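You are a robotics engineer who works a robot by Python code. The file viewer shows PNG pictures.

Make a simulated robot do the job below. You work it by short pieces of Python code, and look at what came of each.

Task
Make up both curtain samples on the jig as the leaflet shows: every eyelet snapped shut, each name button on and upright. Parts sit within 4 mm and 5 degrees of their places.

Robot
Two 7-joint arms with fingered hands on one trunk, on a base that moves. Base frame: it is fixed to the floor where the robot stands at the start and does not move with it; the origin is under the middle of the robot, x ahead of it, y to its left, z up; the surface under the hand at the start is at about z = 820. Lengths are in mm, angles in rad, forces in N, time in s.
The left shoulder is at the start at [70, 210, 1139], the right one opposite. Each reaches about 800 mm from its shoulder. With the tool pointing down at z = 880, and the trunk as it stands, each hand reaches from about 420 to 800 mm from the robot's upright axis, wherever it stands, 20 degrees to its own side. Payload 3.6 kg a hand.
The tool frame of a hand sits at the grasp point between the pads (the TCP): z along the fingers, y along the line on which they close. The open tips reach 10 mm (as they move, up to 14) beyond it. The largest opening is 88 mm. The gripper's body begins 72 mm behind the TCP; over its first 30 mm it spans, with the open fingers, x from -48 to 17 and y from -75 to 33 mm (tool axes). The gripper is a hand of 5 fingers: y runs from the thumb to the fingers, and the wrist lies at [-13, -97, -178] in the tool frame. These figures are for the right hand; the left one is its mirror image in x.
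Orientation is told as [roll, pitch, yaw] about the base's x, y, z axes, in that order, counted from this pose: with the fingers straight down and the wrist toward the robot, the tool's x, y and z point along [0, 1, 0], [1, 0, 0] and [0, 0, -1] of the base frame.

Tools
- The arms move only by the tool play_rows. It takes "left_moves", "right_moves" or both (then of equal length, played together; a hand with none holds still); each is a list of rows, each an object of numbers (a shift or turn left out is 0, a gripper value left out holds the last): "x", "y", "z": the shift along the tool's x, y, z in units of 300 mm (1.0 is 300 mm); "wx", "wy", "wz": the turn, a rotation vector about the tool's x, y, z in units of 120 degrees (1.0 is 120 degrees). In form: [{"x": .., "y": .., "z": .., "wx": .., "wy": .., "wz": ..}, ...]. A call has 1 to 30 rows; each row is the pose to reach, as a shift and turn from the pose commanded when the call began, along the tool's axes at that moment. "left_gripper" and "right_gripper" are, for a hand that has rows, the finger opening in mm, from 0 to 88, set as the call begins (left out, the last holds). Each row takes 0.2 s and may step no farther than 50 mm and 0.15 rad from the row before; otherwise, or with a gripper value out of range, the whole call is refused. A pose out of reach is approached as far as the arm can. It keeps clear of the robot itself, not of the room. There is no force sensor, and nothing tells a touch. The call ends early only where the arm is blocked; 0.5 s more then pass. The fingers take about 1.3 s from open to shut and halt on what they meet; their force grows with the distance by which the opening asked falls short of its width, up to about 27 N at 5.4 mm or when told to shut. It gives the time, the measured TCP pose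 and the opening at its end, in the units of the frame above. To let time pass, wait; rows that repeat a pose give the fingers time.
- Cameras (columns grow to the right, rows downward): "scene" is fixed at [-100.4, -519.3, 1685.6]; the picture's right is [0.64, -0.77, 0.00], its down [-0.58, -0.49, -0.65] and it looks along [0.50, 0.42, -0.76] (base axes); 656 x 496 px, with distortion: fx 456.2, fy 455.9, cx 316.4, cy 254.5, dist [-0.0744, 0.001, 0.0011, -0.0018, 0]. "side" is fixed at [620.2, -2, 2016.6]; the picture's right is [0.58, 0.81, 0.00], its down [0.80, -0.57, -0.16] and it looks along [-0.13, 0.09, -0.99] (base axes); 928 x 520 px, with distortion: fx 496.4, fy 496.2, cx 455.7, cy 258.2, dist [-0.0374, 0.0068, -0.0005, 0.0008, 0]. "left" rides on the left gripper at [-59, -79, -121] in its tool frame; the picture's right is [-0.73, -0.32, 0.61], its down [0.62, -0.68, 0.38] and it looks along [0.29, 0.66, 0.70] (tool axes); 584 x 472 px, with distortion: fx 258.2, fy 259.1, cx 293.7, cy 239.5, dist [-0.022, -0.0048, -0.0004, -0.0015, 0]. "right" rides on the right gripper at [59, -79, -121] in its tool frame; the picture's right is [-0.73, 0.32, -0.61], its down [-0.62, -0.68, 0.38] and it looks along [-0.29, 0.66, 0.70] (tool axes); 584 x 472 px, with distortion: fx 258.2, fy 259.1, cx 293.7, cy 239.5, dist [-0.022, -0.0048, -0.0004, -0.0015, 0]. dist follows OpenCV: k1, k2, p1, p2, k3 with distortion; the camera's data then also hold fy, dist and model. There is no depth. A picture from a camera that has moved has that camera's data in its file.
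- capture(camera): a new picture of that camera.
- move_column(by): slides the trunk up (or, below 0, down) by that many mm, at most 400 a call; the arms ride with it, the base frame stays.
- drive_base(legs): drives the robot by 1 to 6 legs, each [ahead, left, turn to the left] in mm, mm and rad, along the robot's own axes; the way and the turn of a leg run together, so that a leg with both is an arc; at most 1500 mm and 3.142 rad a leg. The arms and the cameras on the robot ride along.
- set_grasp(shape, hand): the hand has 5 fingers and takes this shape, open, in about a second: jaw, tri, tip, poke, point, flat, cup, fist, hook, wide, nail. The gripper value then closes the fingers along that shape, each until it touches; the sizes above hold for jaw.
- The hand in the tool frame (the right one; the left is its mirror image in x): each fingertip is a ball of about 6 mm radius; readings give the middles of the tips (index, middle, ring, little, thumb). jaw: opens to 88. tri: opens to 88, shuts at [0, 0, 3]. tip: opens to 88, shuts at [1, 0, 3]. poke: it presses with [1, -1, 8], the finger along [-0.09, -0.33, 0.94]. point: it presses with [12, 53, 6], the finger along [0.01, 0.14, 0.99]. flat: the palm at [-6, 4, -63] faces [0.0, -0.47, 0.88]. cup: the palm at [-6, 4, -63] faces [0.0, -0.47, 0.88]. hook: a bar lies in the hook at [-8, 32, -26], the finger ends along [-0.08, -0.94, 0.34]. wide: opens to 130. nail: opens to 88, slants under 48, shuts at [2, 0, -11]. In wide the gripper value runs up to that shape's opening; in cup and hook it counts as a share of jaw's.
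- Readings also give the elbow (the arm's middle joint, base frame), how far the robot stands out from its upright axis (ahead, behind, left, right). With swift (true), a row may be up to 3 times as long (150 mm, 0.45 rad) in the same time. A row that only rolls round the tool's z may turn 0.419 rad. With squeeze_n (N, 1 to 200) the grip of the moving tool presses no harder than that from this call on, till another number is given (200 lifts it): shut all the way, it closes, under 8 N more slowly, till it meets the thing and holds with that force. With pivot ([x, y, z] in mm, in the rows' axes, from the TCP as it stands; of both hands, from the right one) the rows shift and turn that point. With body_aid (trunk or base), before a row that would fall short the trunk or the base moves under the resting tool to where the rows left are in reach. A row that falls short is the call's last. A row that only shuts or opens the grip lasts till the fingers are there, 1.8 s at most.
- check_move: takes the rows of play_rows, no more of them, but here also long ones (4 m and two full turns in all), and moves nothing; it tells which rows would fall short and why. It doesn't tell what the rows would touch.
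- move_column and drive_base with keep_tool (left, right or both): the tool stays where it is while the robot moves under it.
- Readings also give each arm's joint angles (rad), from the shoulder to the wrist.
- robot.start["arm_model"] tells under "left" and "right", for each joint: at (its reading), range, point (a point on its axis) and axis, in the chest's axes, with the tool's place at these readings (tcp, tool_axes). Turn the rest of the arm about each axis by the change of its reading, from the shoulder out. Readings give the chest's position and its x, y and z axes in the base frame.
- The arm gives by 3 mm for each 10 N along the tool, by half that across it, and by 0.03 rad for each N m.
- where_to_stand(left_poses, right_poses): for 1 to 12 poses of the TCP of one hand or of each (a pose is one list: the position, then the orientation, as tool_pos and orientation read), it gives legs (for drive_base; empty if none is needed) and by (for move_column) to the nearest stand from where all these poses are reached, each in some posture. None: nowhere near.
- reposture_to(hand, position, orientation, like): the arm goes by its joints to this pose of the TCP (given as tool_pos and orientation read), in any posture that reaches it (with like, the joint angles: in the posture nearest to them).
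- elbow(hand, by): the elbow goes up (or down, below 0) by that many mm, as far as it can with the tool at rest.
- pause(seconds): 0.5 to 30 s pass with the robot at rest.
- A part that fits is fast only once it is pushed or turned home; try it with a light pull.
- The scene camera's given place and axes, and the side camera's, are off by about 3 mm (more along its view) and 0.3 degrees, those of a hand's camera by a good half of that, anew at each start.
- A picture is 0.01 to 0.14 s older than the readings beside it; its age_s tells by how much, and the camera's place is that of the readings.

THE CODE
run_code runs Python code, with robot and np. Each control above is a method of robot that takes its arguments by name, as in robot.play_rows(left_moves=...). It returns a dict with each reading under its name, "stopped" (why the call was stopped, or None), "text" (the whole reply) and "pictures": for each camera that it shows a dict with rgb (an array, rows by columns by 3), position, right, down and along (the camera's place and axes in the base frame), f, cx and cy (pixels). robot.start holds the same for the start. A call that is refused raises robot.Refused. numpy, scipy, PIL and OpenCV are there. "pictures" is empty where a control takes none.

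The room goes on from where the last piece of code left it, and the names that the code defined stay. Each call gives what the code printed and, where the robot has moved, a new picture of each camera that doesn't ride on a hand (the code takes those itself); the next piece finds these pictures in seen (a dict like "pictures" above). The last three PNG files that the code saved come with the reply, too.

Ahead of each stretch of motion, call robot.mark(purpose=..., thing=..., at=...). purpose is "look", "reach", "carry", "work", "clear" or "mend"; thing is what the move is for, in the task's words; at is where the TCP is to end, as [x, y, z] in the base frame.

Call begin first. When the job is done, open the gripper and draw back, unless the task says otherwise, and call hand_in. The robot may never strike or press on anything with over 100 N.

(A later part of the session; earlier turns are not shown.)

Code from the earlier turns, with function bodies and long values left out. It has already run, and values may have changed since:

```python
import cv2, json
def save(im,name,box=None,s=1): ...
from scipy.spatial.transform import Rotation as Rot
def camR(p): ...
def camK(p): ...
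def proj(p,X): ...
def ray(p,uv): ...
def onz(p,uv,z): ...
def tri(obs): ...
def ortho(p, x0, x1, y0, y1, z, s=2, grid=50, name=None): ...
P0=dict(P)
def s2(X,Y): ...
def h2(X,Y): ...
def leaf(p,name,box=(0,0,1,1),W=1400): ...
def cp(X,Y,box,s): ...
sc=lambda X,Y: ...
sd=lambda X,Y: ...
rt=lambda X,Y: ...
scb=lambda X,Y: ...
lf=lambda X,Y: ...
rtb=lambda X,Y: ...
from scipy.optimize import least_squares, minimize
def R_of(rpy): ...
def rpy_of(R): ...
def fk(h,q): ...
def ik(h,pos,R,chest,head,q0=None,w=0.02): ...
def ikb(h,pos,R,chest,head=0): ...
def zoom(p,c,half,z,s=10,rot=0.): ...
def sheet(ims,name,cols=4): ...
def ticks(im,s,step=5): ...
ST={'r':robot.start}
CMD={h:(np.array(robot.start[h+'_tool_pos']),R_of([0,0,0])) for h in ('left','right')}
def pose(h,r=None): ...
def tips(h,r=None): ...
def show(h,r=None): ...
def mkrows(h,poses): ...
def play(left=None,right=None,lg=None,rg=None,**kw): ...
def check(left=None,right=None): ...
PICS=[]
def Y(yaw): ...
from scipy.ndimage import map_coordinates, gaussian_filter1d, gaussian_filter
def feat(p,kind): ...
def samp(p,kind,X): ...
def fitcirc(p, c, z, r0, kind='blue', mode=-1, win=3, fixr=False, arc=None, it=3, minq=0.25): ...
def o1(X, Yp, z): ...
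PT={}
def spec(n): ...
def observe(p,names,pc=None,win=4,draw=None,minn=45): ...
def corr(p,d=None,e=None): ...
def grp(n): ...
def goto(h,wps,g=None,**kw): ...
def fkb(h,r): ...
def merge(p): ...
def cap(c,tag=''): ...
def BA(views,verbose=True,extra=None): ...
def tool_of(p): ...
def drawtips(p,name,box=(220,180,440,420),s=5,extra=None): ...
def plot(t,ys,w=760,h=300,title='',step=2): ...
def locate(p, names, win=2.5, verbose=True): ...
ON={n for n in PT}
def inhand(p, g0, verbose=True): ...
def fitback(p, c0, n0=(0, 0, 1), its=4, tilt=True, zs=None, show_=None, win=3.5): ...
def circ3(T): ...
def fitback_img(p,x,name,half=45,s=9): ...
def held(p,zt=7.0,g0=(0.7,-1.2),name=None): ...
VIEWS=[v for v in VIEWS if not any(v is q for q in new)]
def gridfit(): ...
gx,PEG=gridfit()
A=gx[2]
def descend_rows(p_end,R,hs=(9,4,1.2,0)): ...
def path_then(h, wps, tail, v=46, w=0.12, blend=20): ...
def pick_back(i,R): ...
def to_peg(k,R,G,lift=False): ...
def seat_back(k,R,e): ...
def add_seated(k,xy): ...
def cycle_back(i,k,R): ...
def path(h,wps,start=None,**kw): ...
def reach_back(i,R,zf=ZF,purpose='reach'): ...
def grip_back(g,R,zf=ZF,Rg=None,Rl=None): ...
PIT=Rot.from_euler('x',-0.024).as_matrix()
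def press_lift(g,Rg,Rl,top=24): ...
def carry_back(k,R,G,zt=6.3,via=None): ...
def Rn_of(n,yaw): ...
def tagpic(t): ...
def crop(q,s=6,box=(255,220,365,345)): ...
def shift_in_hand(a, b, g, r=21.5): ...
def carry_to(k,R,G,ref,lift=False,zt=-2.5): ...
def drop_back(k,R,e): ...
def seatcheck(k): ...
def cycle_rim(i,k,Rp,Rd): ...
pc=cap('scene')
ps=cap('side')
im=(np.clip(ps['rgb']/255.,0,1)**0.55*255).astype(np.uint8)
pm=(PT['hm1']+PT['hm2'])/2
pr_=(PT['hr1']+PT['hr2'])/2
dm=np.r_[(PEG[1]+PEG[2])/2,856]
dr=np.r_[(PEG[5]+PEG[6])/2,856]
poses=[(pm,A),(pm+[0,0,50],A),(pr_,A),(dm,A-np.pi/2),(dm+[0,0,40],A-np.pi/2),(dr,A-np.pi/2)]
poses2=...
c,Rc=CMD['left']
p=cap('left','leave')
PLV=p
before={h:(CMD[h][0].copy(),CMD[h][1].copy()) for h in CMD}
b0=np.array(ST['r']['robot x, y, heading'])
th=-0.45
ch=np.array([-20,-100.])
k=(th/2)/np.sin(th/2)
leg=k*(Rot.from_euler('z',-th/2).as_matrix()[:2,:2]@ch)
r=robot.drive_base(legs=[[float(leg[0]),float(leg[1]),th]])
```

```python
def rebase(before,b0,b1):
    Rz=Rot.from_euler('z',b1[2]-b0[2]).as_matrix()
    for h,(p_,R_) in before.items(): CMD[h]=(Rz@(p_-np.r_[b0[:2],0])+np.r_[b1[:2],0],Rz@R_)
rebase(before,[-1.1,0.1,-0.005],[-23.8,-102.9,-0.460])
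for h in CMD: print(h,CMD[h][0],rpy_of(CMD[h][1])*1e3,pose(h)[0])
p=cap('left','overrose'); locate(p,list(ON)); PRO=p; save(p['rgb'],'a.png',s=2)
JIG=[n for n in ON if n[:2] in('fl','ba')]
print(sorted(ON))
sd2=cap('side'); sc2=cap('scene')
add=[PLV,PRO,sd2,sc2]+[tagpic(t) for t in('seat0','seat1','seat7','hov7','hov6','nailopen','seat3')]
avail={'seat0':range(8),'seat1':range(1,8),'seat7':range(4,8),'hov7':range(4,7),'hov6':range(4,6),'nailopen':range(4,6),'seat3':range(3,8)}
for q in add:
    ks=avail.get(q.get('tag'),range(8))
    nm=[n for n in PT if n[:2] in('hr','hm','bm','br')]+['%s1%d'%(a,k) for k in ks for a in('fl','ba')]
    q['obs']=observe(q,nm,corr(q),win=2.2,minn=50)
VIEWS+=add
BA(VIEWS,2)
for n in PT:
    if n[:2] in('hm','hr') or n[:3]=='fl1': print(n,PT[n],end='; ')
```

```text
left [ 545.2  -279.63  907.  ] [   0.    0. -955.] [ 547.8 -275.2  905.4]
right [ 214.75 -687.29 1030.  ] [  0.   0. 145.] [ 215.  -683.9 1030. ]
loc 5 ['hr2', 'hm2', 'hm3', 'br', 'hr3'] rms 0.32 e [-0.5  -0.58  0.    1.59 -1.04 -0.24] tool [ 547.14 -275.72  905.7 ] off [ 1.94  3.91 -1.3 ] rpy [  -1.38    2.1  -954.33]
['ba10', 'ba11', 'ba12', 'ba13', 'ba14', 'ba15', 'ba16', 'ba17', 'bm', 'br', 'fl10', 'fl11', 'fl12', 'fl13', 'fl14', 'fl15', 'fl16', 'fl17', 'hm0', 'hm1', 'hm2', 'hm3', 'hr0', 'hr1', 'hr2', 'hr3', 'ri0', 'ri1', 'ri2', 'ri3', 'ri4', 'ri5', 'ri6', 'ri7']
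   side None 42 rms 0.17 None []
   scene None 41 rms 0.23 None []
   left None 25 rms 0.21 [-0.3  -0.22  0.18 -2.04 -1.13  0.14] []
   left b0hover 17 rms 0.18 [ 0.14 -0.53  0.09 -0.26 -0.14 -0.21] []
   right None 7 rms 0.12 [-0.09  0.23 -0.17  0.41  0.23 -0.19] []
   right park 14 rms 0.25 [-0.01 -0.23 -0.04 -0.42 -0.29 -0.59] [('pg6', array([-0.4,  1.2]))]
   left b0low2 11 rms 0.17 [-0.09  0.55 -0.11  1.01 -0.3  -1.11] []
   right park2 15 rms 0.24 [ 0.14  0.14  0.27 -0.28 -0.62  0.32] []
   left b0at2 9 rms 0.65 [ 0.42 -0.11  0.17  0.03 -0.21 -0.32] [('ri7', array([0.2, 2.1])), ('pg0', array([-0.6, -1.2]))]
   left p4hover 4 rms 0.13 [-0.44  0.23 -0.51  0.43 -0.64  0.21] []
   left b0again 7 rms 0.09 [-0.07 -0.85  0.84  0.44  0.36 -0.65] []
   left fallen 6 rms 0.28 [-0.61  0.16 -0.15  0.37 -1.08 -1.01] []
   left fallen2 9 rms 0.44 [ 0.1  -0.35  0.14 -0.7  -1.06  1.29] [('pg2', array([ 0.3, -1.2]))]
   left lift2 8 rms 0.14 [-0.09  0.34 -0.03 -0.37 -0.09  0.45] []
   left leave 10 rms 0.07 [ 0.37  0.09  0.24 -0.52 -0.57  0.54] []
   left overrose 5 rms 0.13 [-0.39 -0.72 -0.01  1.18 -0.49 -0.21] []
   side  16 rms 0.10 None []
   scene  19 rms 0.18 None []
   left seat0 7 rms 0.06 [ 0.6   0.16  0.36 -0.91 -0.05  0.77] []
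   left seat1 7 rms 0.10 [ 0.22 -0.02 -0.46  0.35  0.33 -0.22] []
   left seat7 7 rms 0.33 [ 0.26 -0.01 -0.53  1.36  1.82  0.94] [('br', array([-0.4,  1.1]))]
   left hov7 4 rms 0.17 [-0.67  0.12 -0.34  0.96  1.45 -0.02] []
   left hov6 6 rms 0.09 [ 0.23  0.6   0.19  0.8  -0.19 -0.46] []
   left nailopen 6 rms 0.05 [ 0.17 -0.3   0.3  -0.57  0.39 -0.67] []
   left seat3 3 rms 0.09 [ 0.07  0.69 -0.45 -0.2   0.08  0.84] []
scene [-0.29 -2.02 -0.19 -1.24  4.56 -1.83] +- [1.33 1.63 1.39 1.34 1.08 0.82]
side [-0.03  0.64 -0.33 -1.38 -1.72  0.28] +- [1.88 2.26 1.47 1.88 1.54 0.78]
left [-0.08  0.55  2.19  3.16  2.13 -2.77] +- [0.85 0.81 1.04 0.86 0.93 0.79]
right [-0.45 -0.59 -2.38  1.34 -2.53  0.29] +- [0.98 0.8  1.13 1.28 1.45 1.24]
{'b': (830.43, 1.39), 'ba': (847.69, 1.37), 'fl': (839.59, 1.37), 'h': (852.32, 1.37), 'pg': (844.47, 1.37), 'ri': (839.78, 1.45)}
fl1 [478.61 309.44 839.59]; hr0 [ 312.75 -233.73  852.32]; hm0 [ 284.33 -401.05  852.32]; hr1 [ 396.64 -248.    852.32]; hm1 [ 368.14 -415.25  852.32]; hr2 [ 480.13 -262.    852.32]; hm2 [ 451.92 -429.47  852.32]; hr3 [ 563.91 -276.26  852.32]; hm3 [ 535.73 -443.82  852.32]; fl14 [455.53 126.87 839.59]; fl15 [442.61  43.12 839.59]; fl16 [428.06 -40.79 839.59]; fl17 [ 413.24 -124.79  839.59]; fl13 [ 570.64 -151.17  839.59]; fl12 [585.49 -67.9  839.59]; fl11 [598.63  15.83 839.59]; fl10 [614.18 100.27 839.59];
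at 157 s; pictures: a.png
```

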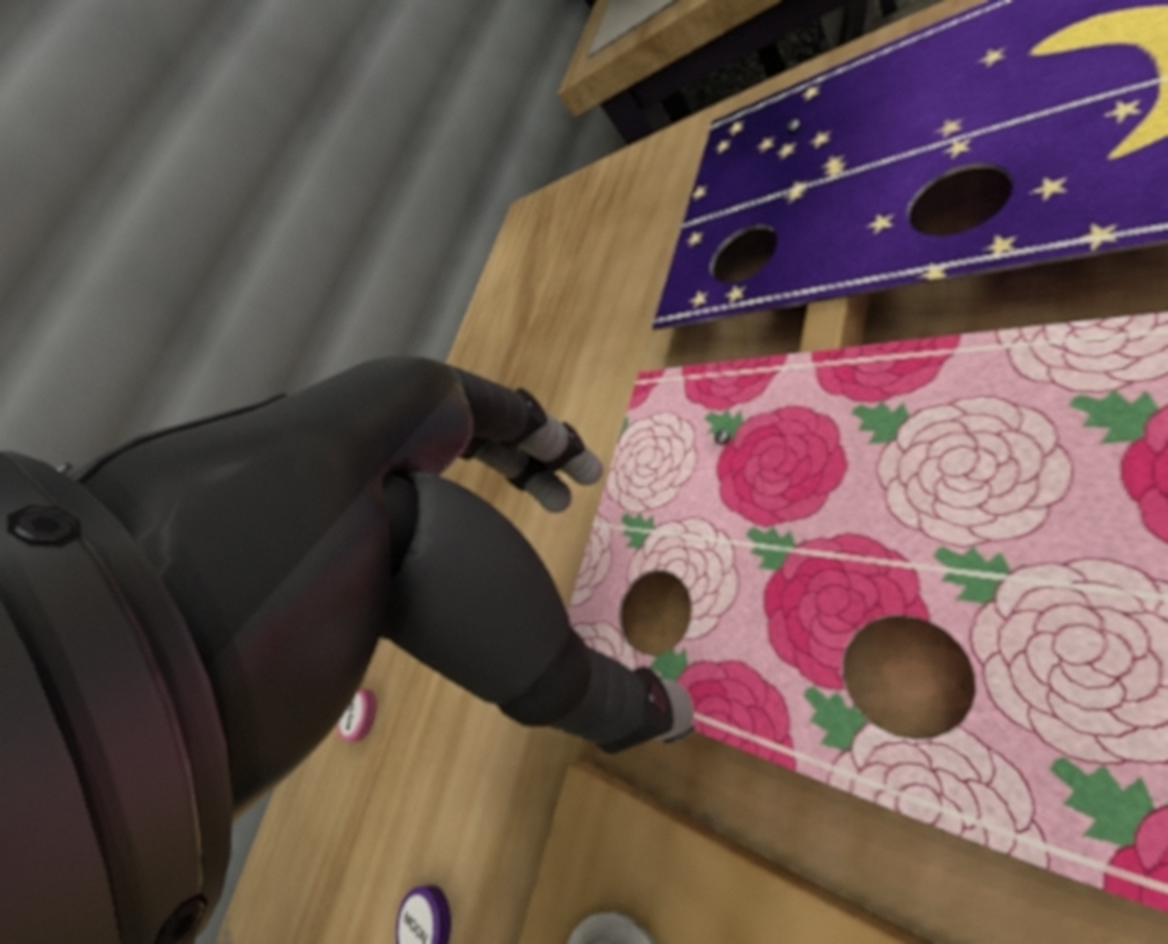

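```python
A=np.radians(-9.66); U=np.array([np.cos(A),np.sin(A)]);V=np.array([-np.sin(A),np.cos(A)])
CMD['left']=(CMD['left'][0]+[1.7,3.8,0],CMD['left'][1]); CMD['right']=(CMD['right'][0]+[0.5,3.4,0],CMD['right'][1])
ZF=PT['fl10'][2]; ZH=PT['hm1'][2]
RP=Y(A)@PIT; RD=Y(A-np.pi/2)@PIT
pm=(PT['hm1']+PT['hm2'])/2; tg=np.r_[pm[:2]+1.3*U,ZH-1.3]
FAR=np.mean([PT['fl1%d'%k][:2] for k in range(4)],0); NEAR=np.mean([PT['fl1%d'%k][:2] for k in range(4,8)],0)
check(left=[(tg+[0,0,30],RP),(tg,RP),(tg+[0,0,40],RP),(np.array([520,-250,895.]),Y(-0.95)),(np.r_[FAR,890],RD),(np.r_[FAR,855],RD)])
goto('left',[(tg+[0,0,40],RP),(tg+[0,0,14],RP)],v=40,blend=25); show('left')
p=cap('left','moonhover'); locate(p,list(ON)); t,R=tool_of(p)
for n in('hm1','hm2'): print(n,R.T@(PT[n]-t))
drawtips(p,'a.png',box=(200,150,460,450),s=4,extra=[(PT['hm1'],16.2),(PT['hm2'],16.2)]); save(p['rgb'],'b.png',s=2)
```

```text
every row is in reach
left fingertips at the last pose, as now bent (base frame): [[577.0, -65.0, 852.0], [592.0, -67.0, 852.0], [614.0, -23.0, 901.0], [623.0, -24.0, 906.0], [598.0, 13.0, 851.0]]
left [411.5, -423.7, 863.0] [-0.001, -0.025, -0.169] grip 66.0 cmd [ 411.3 -422.6  865. ] q [1.58, -0.096, -1.939, 1.396, 0.979, -1.405, 1.951] t 159.1 stop None
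   tips [[-8.2, 40.0, 2.9], [6.9, 40.1, 3.3], [20.9, -5.7, -47.3], [30.5, -6.9, -51.8], [-0.2, -40.2, 1.6]] chest [-18.2, -102.0, 1148.7]
loc 3 ['hm2', 'hm3', 'hm1'] rms 0.08 e [ 0.07  0.13 -0.28  0.06  0.3   0.53] tool [ 410.78 -423.49  863.34] off [-0.53 -0.91 -1.68] rpy [  -1.06  -24.62 -167.99]
hm1 [  1.01 -43.68   9.95]
hm2 [ 0.99 41.28 12.04]
at 159 s; pictures: scene, side, a.png, b.png
```

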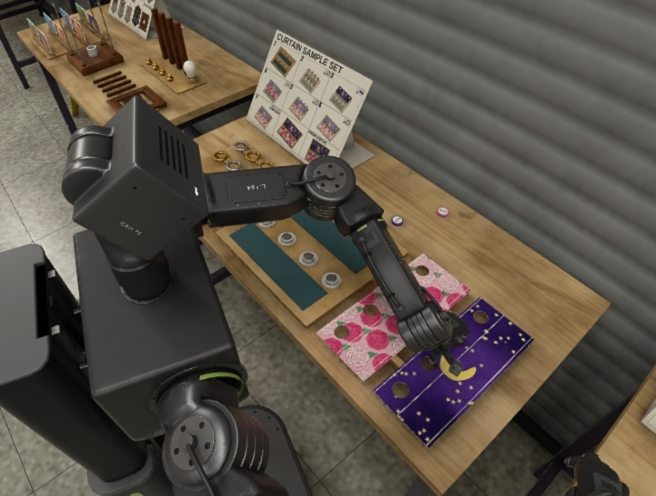

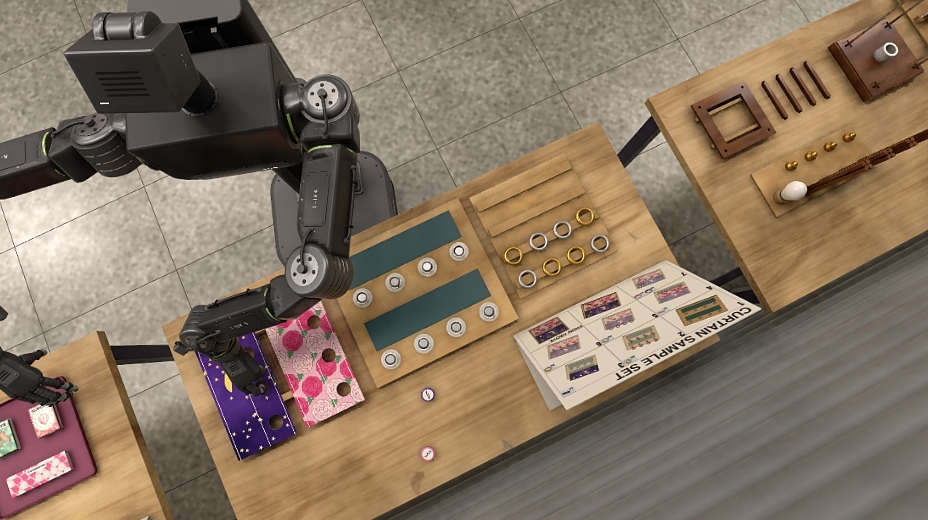

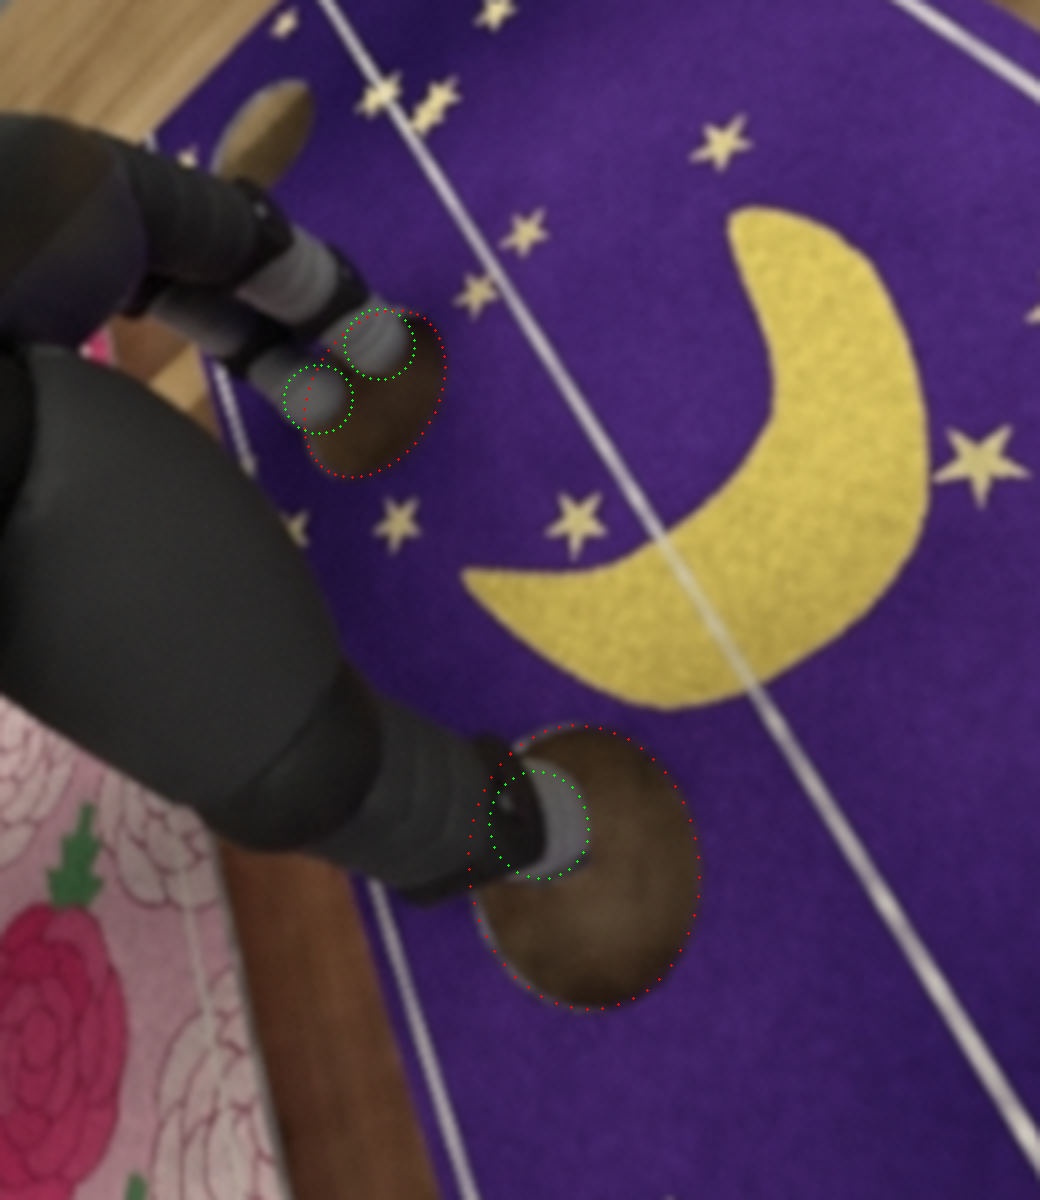

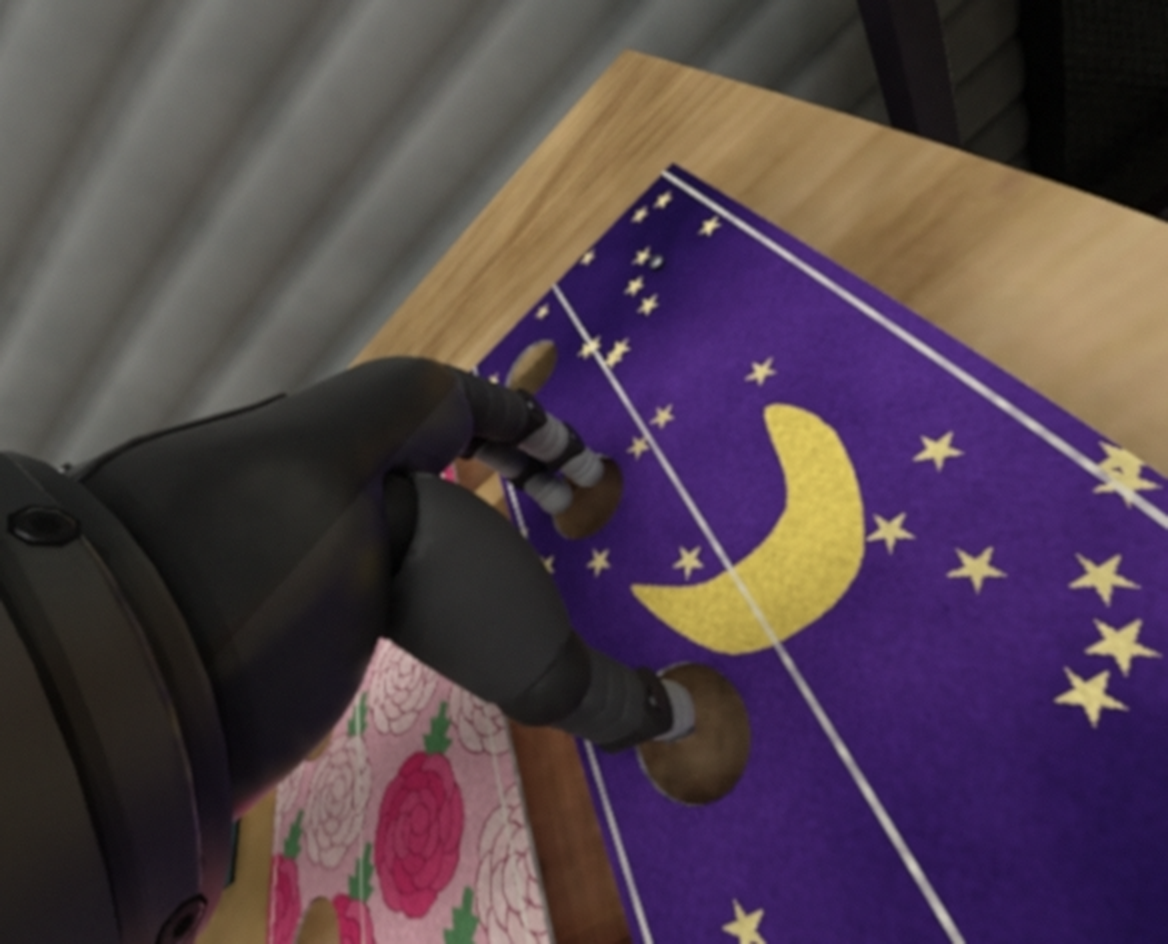

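```python
c=CMD['left'][0]; off=t-c
tg=np.r_[pm[:2]+1.3*U+0.3*V,ZH-1.3]-np.array([-0.2,-0.5,-0.6])
play(left=descend_rows(tg,RP,(9,4.5,1.3,0))); show('left')
p=cap('left','moon_at'); locate(p,list(ON)); t,R=tool_of(p); PM0=p
for n in('hm1','hm2'): print(n,R.T@(PT[n]-t))
save(p['rgb'],'a.png',s=2)
```

```text
left [411.9, -422.7, 850.8] [-0.001, -0.025, -0.171] grip 66.0 cmd [ 411.6 -421.8  851.6] q [1.562, -0.094, -1.941, 1.389, 0.962, -1.4, 1.95] t 160.3 stop None
   tips [[-8.2, 40.0, 2.9], [6.9, 40.1, 3.3], [20.9, -5.7, -47.3], [30.5, -6.9, -51.8], [-0.2, -40.2, 1.6]] chest [-18.8, -102.5, 1142.1]
loc 3 ['hm2', 'hm3', 'hm1'] rms 0.31 e [-0.14  0.26 -0.62  0.    0.04  1.38] tool [ 411.82 -422.64  850.77] off [ 0.26 -0.86 -0.85] rpy [  -1.01  -24.21 -169.14]
hm1 [ -0.07 -44.26  -2.62]
hm2 [ 0.02 40.7  -0.57]
at 160 s; pictures: scene, side, a.png
```

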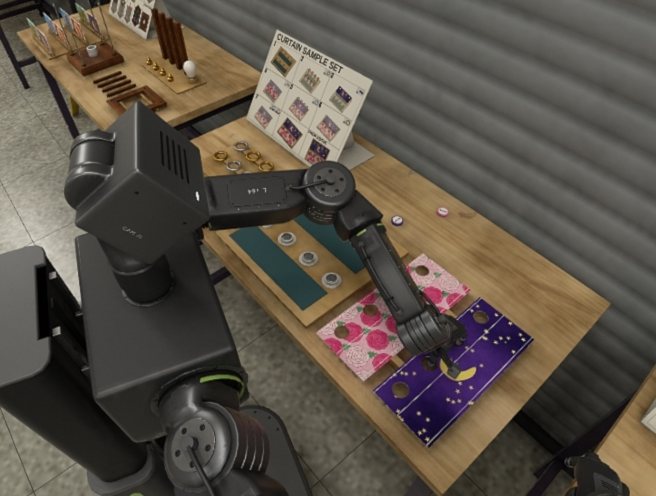

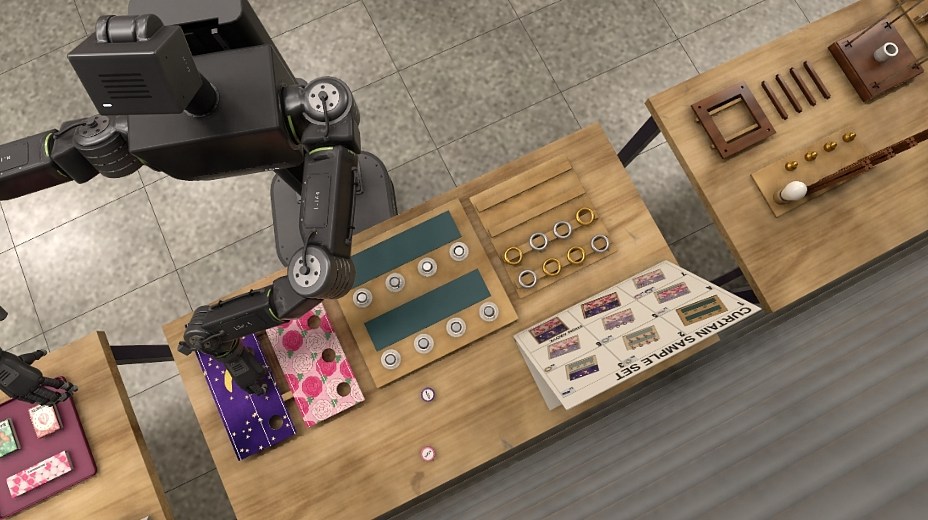

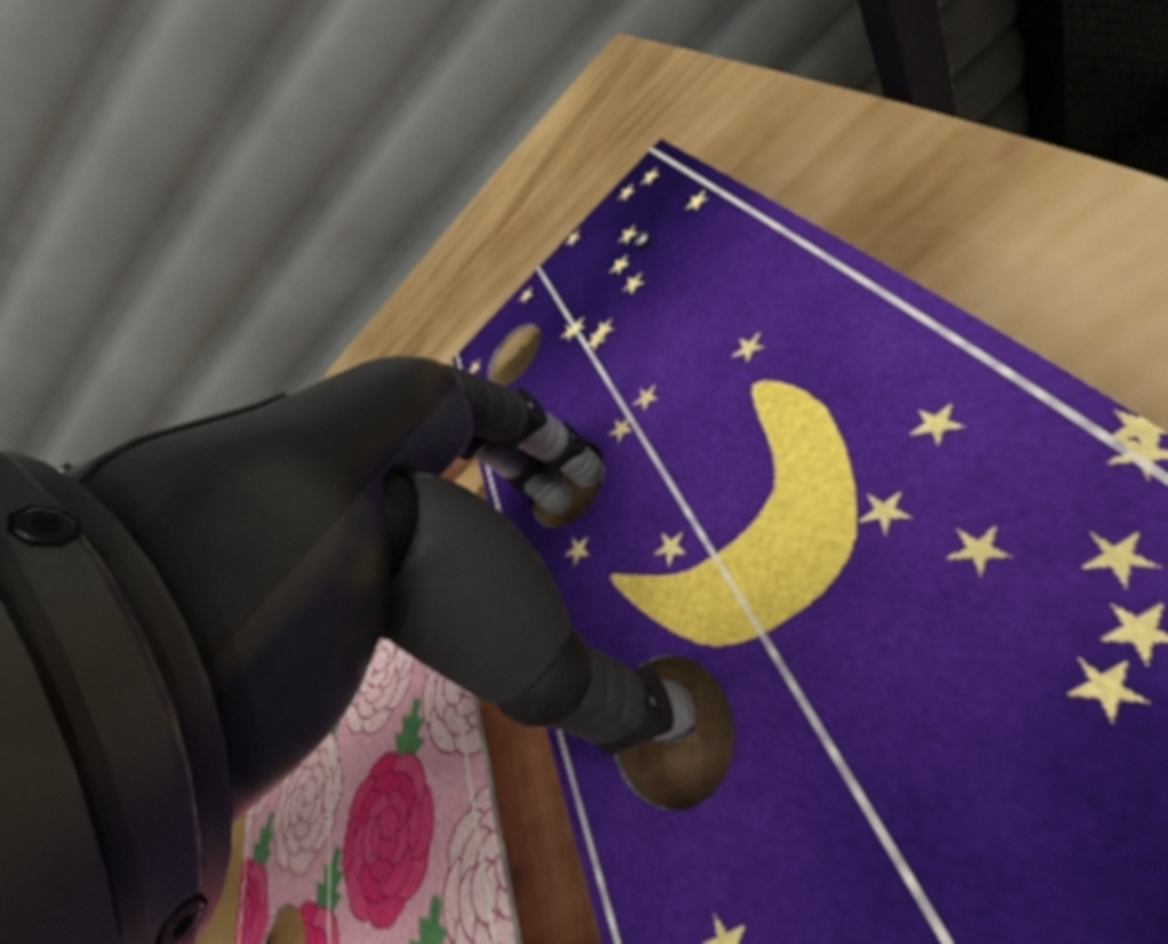

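```python
import inspect
p=cap('left','tmp'); save(p['rgb'],'a.png',None,2)
s=cap('scene','tmp2'); save(s['rgb'],'b.png',None,2)
s=cap('side','tmp3'); save(s['rgb'],'c.png',(250,0,750,520),2)
```

```text
at 160 s; pictures: a.png, b.png, c.png
```

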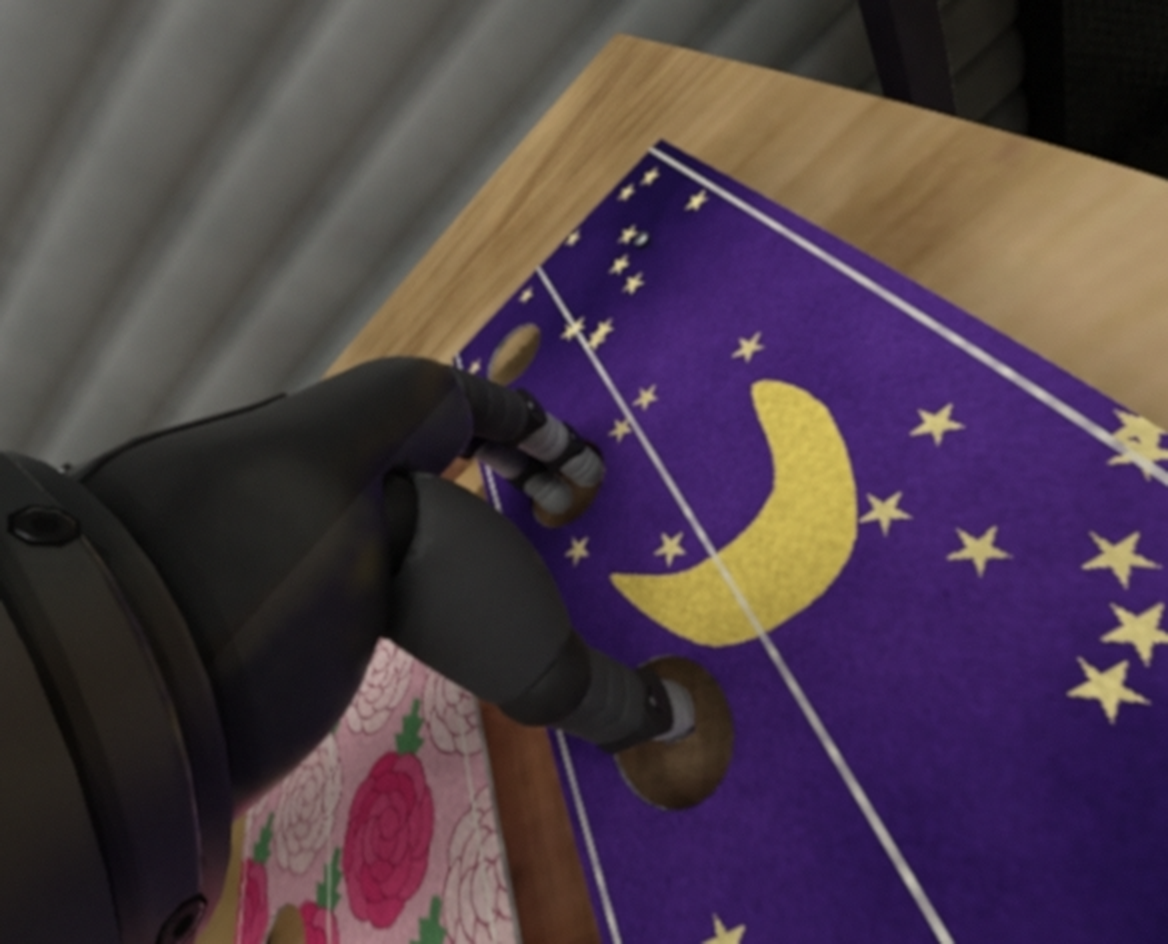

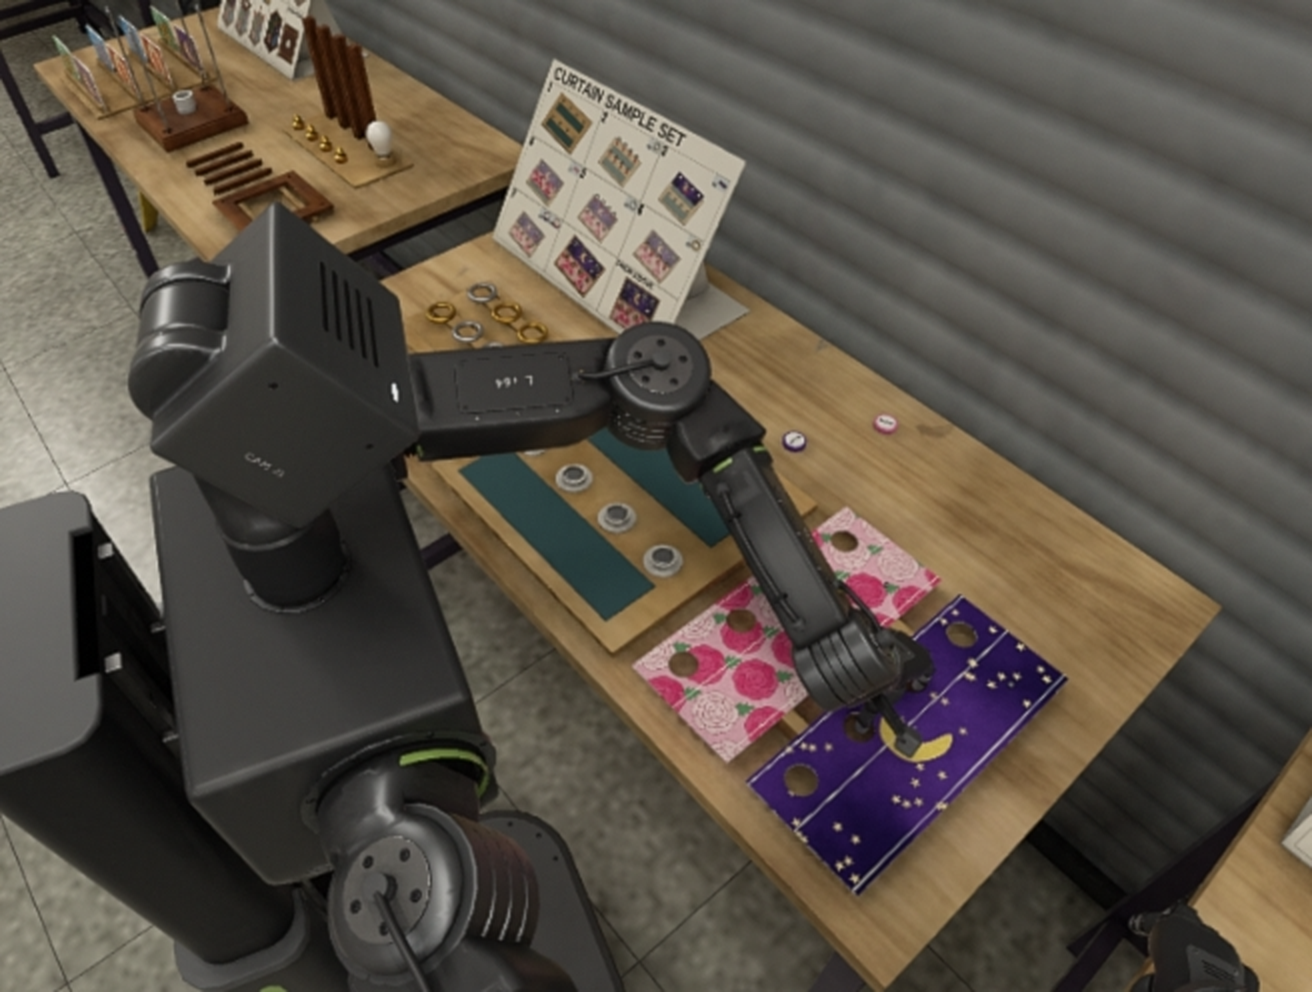

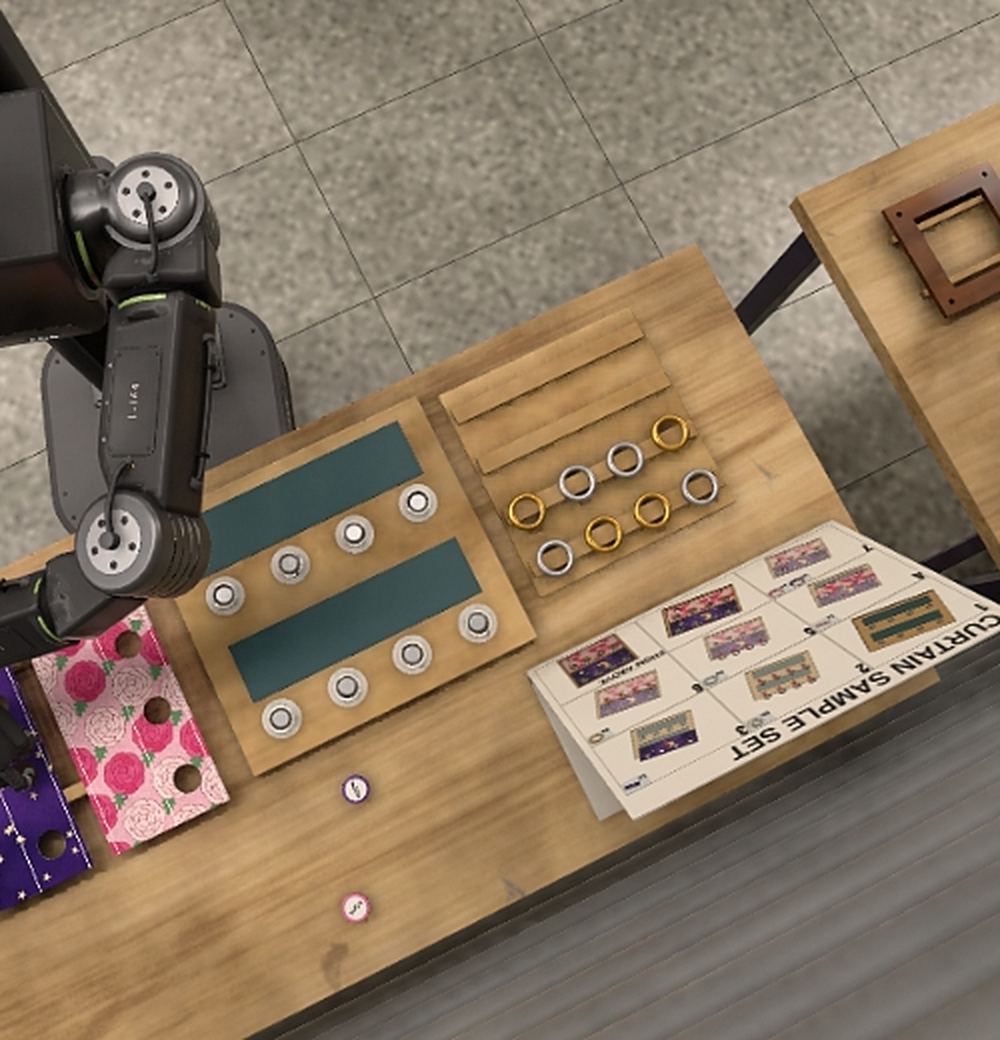

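```python
def panel_pts(ref,mid,ax,step=1.5,kind='moon'):
    # grid on the panel at rest: a along the row (ax), b from the holes toward the hem
    ax=np.r_[ax[:2]/np.linalg.norm(ax[:2]),0]; bx=np.array([ax[1],-ax[0],0])
    a,b=np.meshgrid(np.arange(-166,166,step),np.arange(-28,107,step),indexing='ij'); a=a.ravel();b=b.ravel()
    ok=np.ones(len(a),bool)
    for h in (-127.5,-42.5,42.5,127.5): ok&=np.hypot(a-h,b)>19
    X=mid+a[:,None]*ax+b[:,None]*bx; q=corr(ref); uv=proj(q,X); H,W=ref['rgb'].shape[:2]
    ok&=((X-q['position'])@q['along']>30)&(uv[:,0]>12)&(uv[:,0]<W-12)&(uv[:,1]>12)&(uv[:,1]<H-12)
    return X[ok],uv[ok],np.c_[a,b][ok]
def handmask(p,dil=7):
    a=cv2.GaussianBlur(p['rgb'].astype(np.float32),(0,0),1.2); mx=a.max(2);mn=a.min(2)
    m=((mx-mn)<16)&(mx<150)
    m=cv2.morphologyEx(m.astype(np.uint8),cv2.MORPH_OPEN,np.ones((7,7)))
    return cv2.dilate(m,np.ones((2*dil+1,2*dil+1)))>0
def track(ref,cur,mid,ax,x0=None,sig=(4,2,1),verbose=True,ch='green'):
    X,uv,ab=panel_pts(ref,mid,ax); mr=handmask(ref); ok=~mr[uv[:,1].astype(int),uv[:,0].astype(int)]
    X,uv=X[ok],uv[ok]; q=corr(cur); q={k:q[k] for k in q if k!='rgb' and not k.startswith('F')}; mc=handmask(cur); H,W=mc.shape
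    if x0 is None:   # panel rides with the tool
        t0,R0=tool_of(ref);t1,R1=tool_of(cur); Rr=R1@R0.T; x0=np.r_[t1+Rr@(mid-t0),Rot.from_matrix(Rr).as_rotvec()]
    x=np.array(x0,float); P=lambda x,X:proj(q,x[:3]+(X-mid)@Rot.from_rotvec(x[3:]).as_matrix().T)
    for s in sig:
        fl=lambda p:cv2.GaussianBlur(feat(p,ch),(0,0),s)-cv2.GaussianBlur(feat(p,ch),(0,0),4*s)
        ga,gb=fl(ref),fl(cur); u=P(x,X); k=(u[:,0]>8)&(u[:,0]<W-8)&(u[:,1]>8)&(u[:,1]<H-8); k[k]&=~mc[u[k,1].astype(int),u[k,0].astype(int)]
        va=map_coordinates(ga,[uv[k,1],uv[k,0]],order=1); Xk=X[k]; sel=np.abs(va)>np.percentile(np.abs(va),60); va=va[sel];Xk=Xk[sel]
        def f(y):
            u=P(y,Xk); vb=map_coordinates(gb,[u[:,1],u[:,0]],order=1,mode='nearest'); return vb/vb.std()-va/va.std()
        so=least_squares(f,x,x_scale=[1,1,1,.01,.01,.01],diff_step=None,loss='soft_l1',f_scale=0.7,max_nfev=40); x=so.x
    cc=1-0.5*np.mean(so.fun**2); Rr=Rot.from_rotvec(x[3:]).as_matrix()
    axn=np.r_[ax[:2]/np.linalg.norm(ax[:2]),0]; a1=Rr@axn; b1=Rr@np.array([axn[1],-axn[0],0]); t1,R1=tool_of(cur)
    if verbose: print('panel mid',x[:3],'yaw %.2f'%np.degrees(np.arctan2(a1[1],a1[0])),'row slope %.2f'%np.degrees(np.arcsin(a1[2])),'hem slope %.2f'%np.degrees(np.arcsin(b1[2])),'cc %.2f'%cc,'n',len(va),'in tool',R1.T@(x[:3]-t1))
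    return x,a1,b1,cc
AXM=PT['hm3']-PT['hm0']; 
p=tagpic('tmp'); locate(p,list(ON)); track(PM0,p,pm,AXM)
robot.mark(purpose='reach',thing='moon panel',at=[411.6,-421.8,851.6])
play(left=[CMD['left']],lg=50,squeeze_n=6); show('left')
p=cap('left','moon_grip'); locate(p,[n for n in ON if n[:2]!='hm']); track(PM0,p,pm,AXM)
save(p['rgb'],'a.png',(220,170,420,440),4)
```

```text
loc 3 ['hm2', 'hm3', 'hm1'] rms 0.29 e [-0.13  0.3  -0.64  0.    0.04  1.33] tool [ 411.83 -422.6   850.75] off [ 0.27 -0.82 -0.87] rpy [  -1.01  -24.21 -169.19]
panel mid [ 410.04 -422.32  852.3 ] yaw -9.66 row slope 0.00 hem slope 0.00 cc 1.00 n 4535 in tool [-0.02 -1.78 -1.59]
left [412.9, -422.6, 849.7] [-0.001, -0.025, -0.171] grip 51.4 cmd [ 411.6 -421.8  851.6] q [1.562, -0.093, -1.941, 1.393, 0.96, -1.4, 1.951] t 162.2 stop None
   tips [[-7.1, 31.2, 2.9], [7.3, 31.1, 2.9], [21.3, -5.8, -45.9], [31.0, -7.0, -52.2], [-0.2, -32.9, 3.0]] chest [-18.8, -102.5, 1142.1]
no features
panel mid [ 412.7  -422.62  852.46] yaw -10.11 row slope 0.01 hem slope 0.00 cc 1.00 n 4504 in tool [ 0.05  0.38 -1.9 ]
at 162 s; pictures: scene, side, a.png
```

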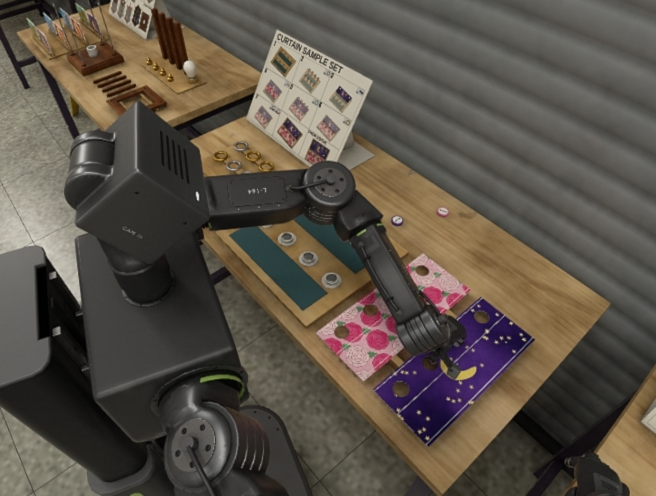

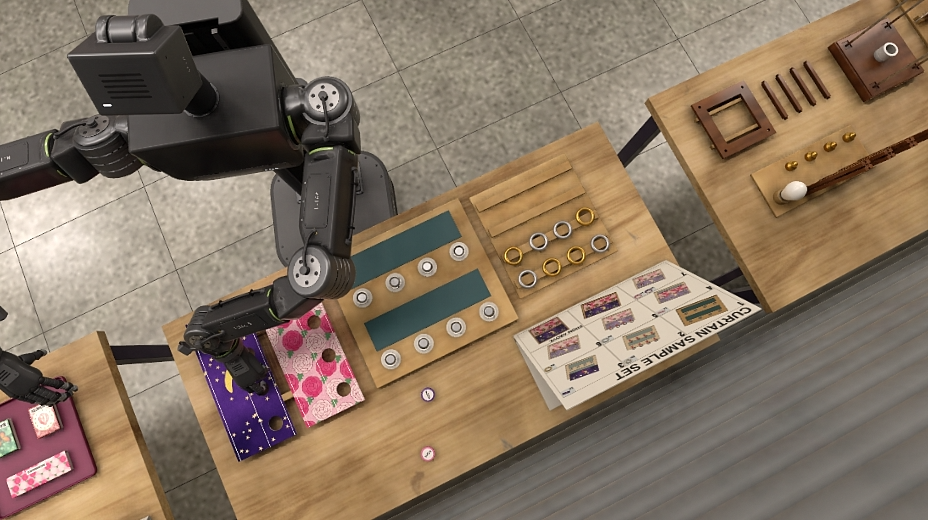

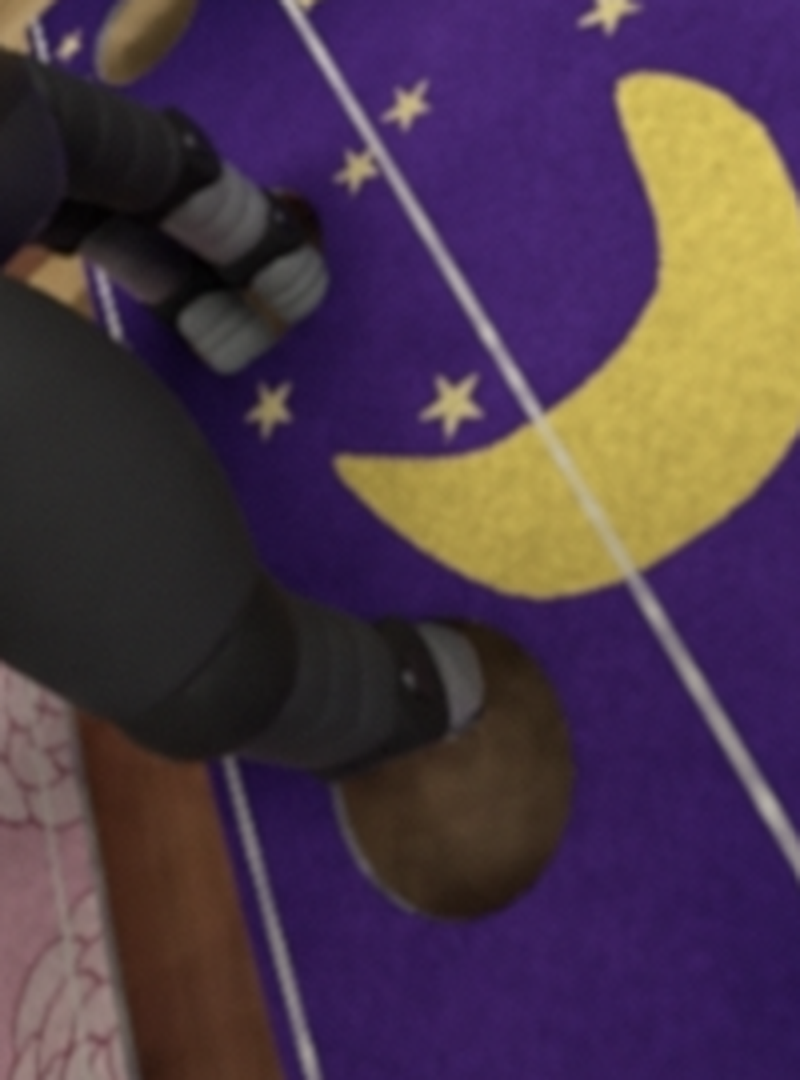

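```python
PMG=p
for k in range(4): ON.discard('hm%d'%k)
c,R=CMD['left']
robot.mark(purpose='carry',thing='moon panel onto the far row of eyelet backs',at=[float(FAR[0]),float(FAR[1]),856.])
play(left=[(c+[0,0,h],R) for h in (2.5,7,13,18)]); show('left')
p=cap('left','moon_lift'); x=track(PM0,p,pm,AXM)
save(p['rgb'],'a.png',None,2)
```

```text
left [410.7, -423.4, 868.0] [-0.001, -0.025, -0.171] grip 50.6 cmd [ 411.6 -421.8  869.6] q [1.609, -0.089, -1.93, 1.415, 1.002, -1.414, 1.946] t 163.5 stop None
   tips [[-7.1, 31.2, 2.9], [7.3, 31.1, 2.9], [21.3, -5.8, -45.9], [31.0, -7.0, -52.2], [0.1, -30.8, 2.9]] chest [-19.2, -102.4, 1142.5]
panel mid [ 411.05 -423.42  869.72] yaw -10.05 row slope -0.03 hem slope -10.82 cc 0.99 n 4507 in tool [-0.33  0.68 -1.66]
at 164 s; pictures: scene, side, a.png
```

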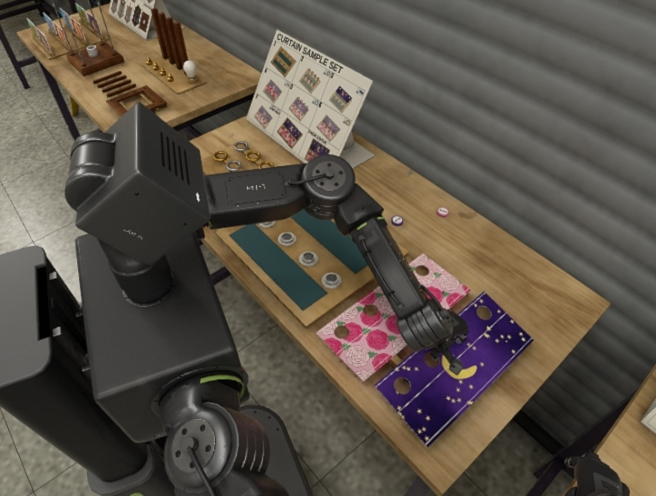

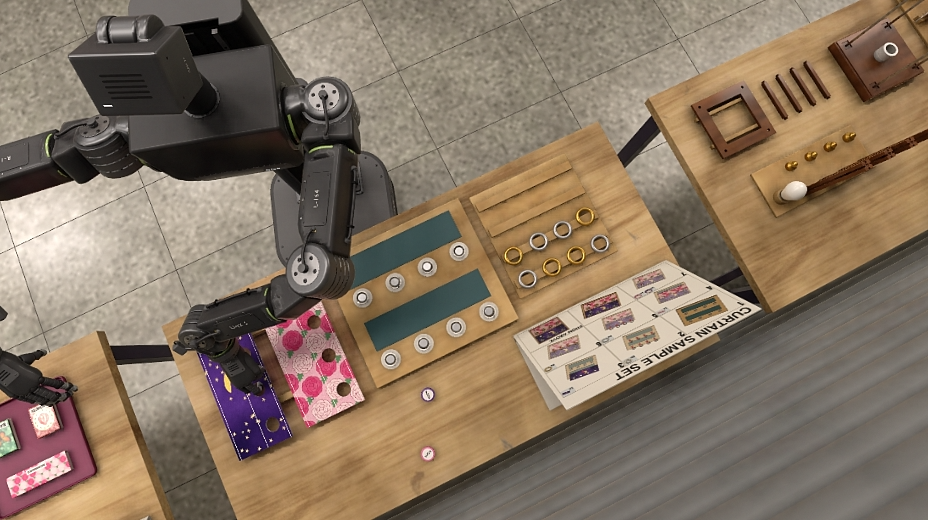

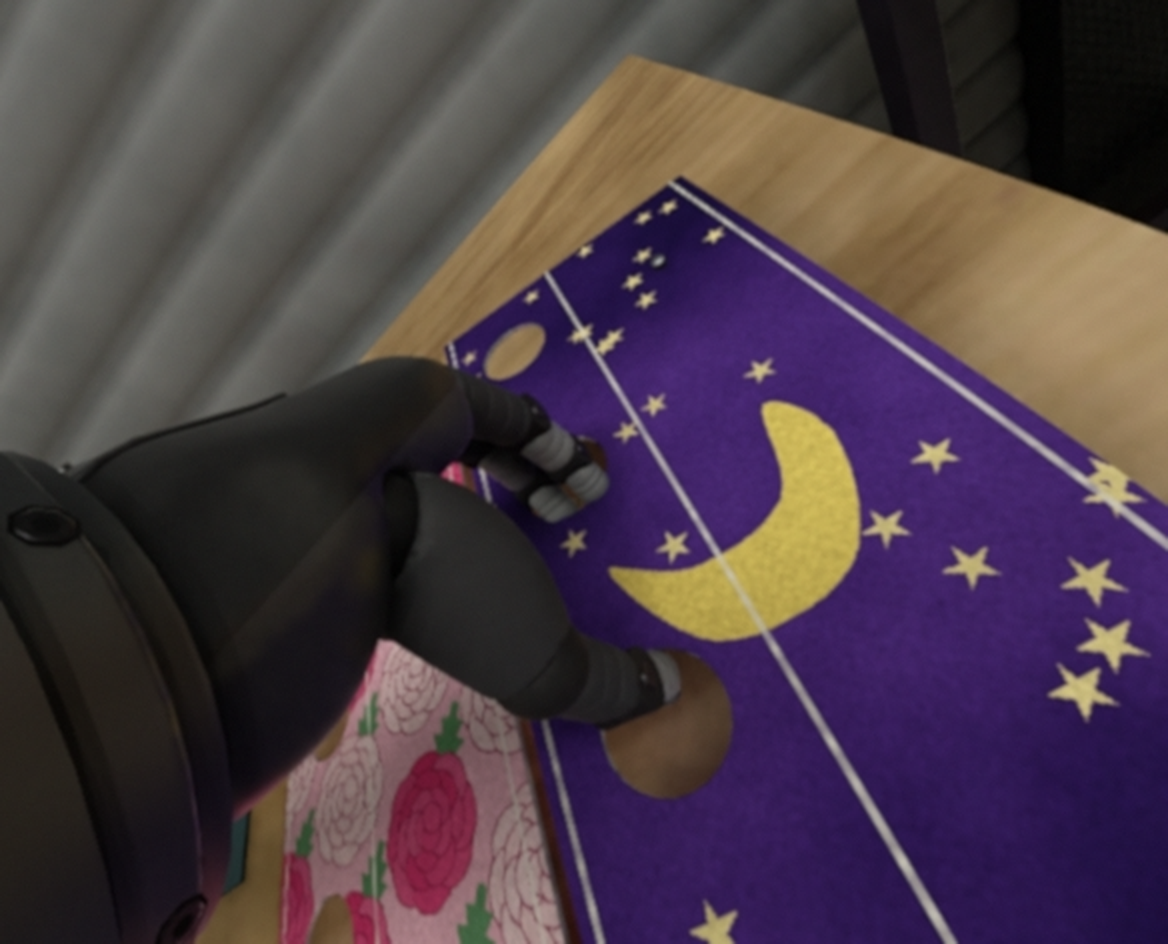

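```python
import time
robot.mark(purpose='carry',thing='moon panel onto the far row of eyelet backs',at=[float(FAR[0]),float(FAR[1]),856.])
play(left=[CMD['left']],lg=44); show('left')
ps=[]
for k in range(3):
    p=cap('left','moon_t%d'%k); ps.append(p); time.sleep(0.7)
x0=x[0]
for p in ps:
    print(p.get('clock'),p['tips'][[0,1,4]].ravel()); x=track(PM0,p,pm,AXM,x0=x0); x0=x[0]
sheet([crop(q,4,(220,170,420,440)) for q in (tagpic('moon_lift'),ps[-1])],'a.png')
```

```text
left [410.6, -423.4, 867.9] [-0.001, -0.025, -0.171] grip 46.8 cmd [ 411.6 -421.8  869.6] q [1.607, -0.089, -1.93, 1.415, 1.002, -1.414, 1.946] t 164.6 stop None
   tips [[-6.5, 30.4, 3.6], [6.8, 28.6, 2.7], [21.1, -6.5, -51.8], [30.8, -6.7, -55.8], [0.3, -30.2, 1.9]] chest [-19.3, -102.4, 1142.5]
None [ -6.5  30.4   3.6   6.8  28.6   2.7   0.3 -30.2   1.9]
panel mid [ 410.98 -423.87  871.62] yaw -10.10 row slope -0.05 hem slope -12.02 cc 0.99 n 4507 in tool [-0.7   0.87 -3.65]
None [ -6.5  30.4   3.6   6.8  28.6   2.7   0.3 -30.2   1.9]
panel mid [ 410.98 -423.87  871.62] yaw -10.10 row slope -0.05 hem slope -12.02 cc 0.99 n 4507 in tool [-0.7   0.87 -3.66]
None [ -6.5  30.4   3.6   6.8  28.6   2.7   0.3 -30.2   1.9]
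panel mid [ 410.97 -423.87  871.63] yaw -10.10 row slope -0.05 hem slope -12.02 cc 0.99 n 4506 in tool [-0.7   0.87 -3.66]
at 165 s; pictures: scene, side, a.png
```

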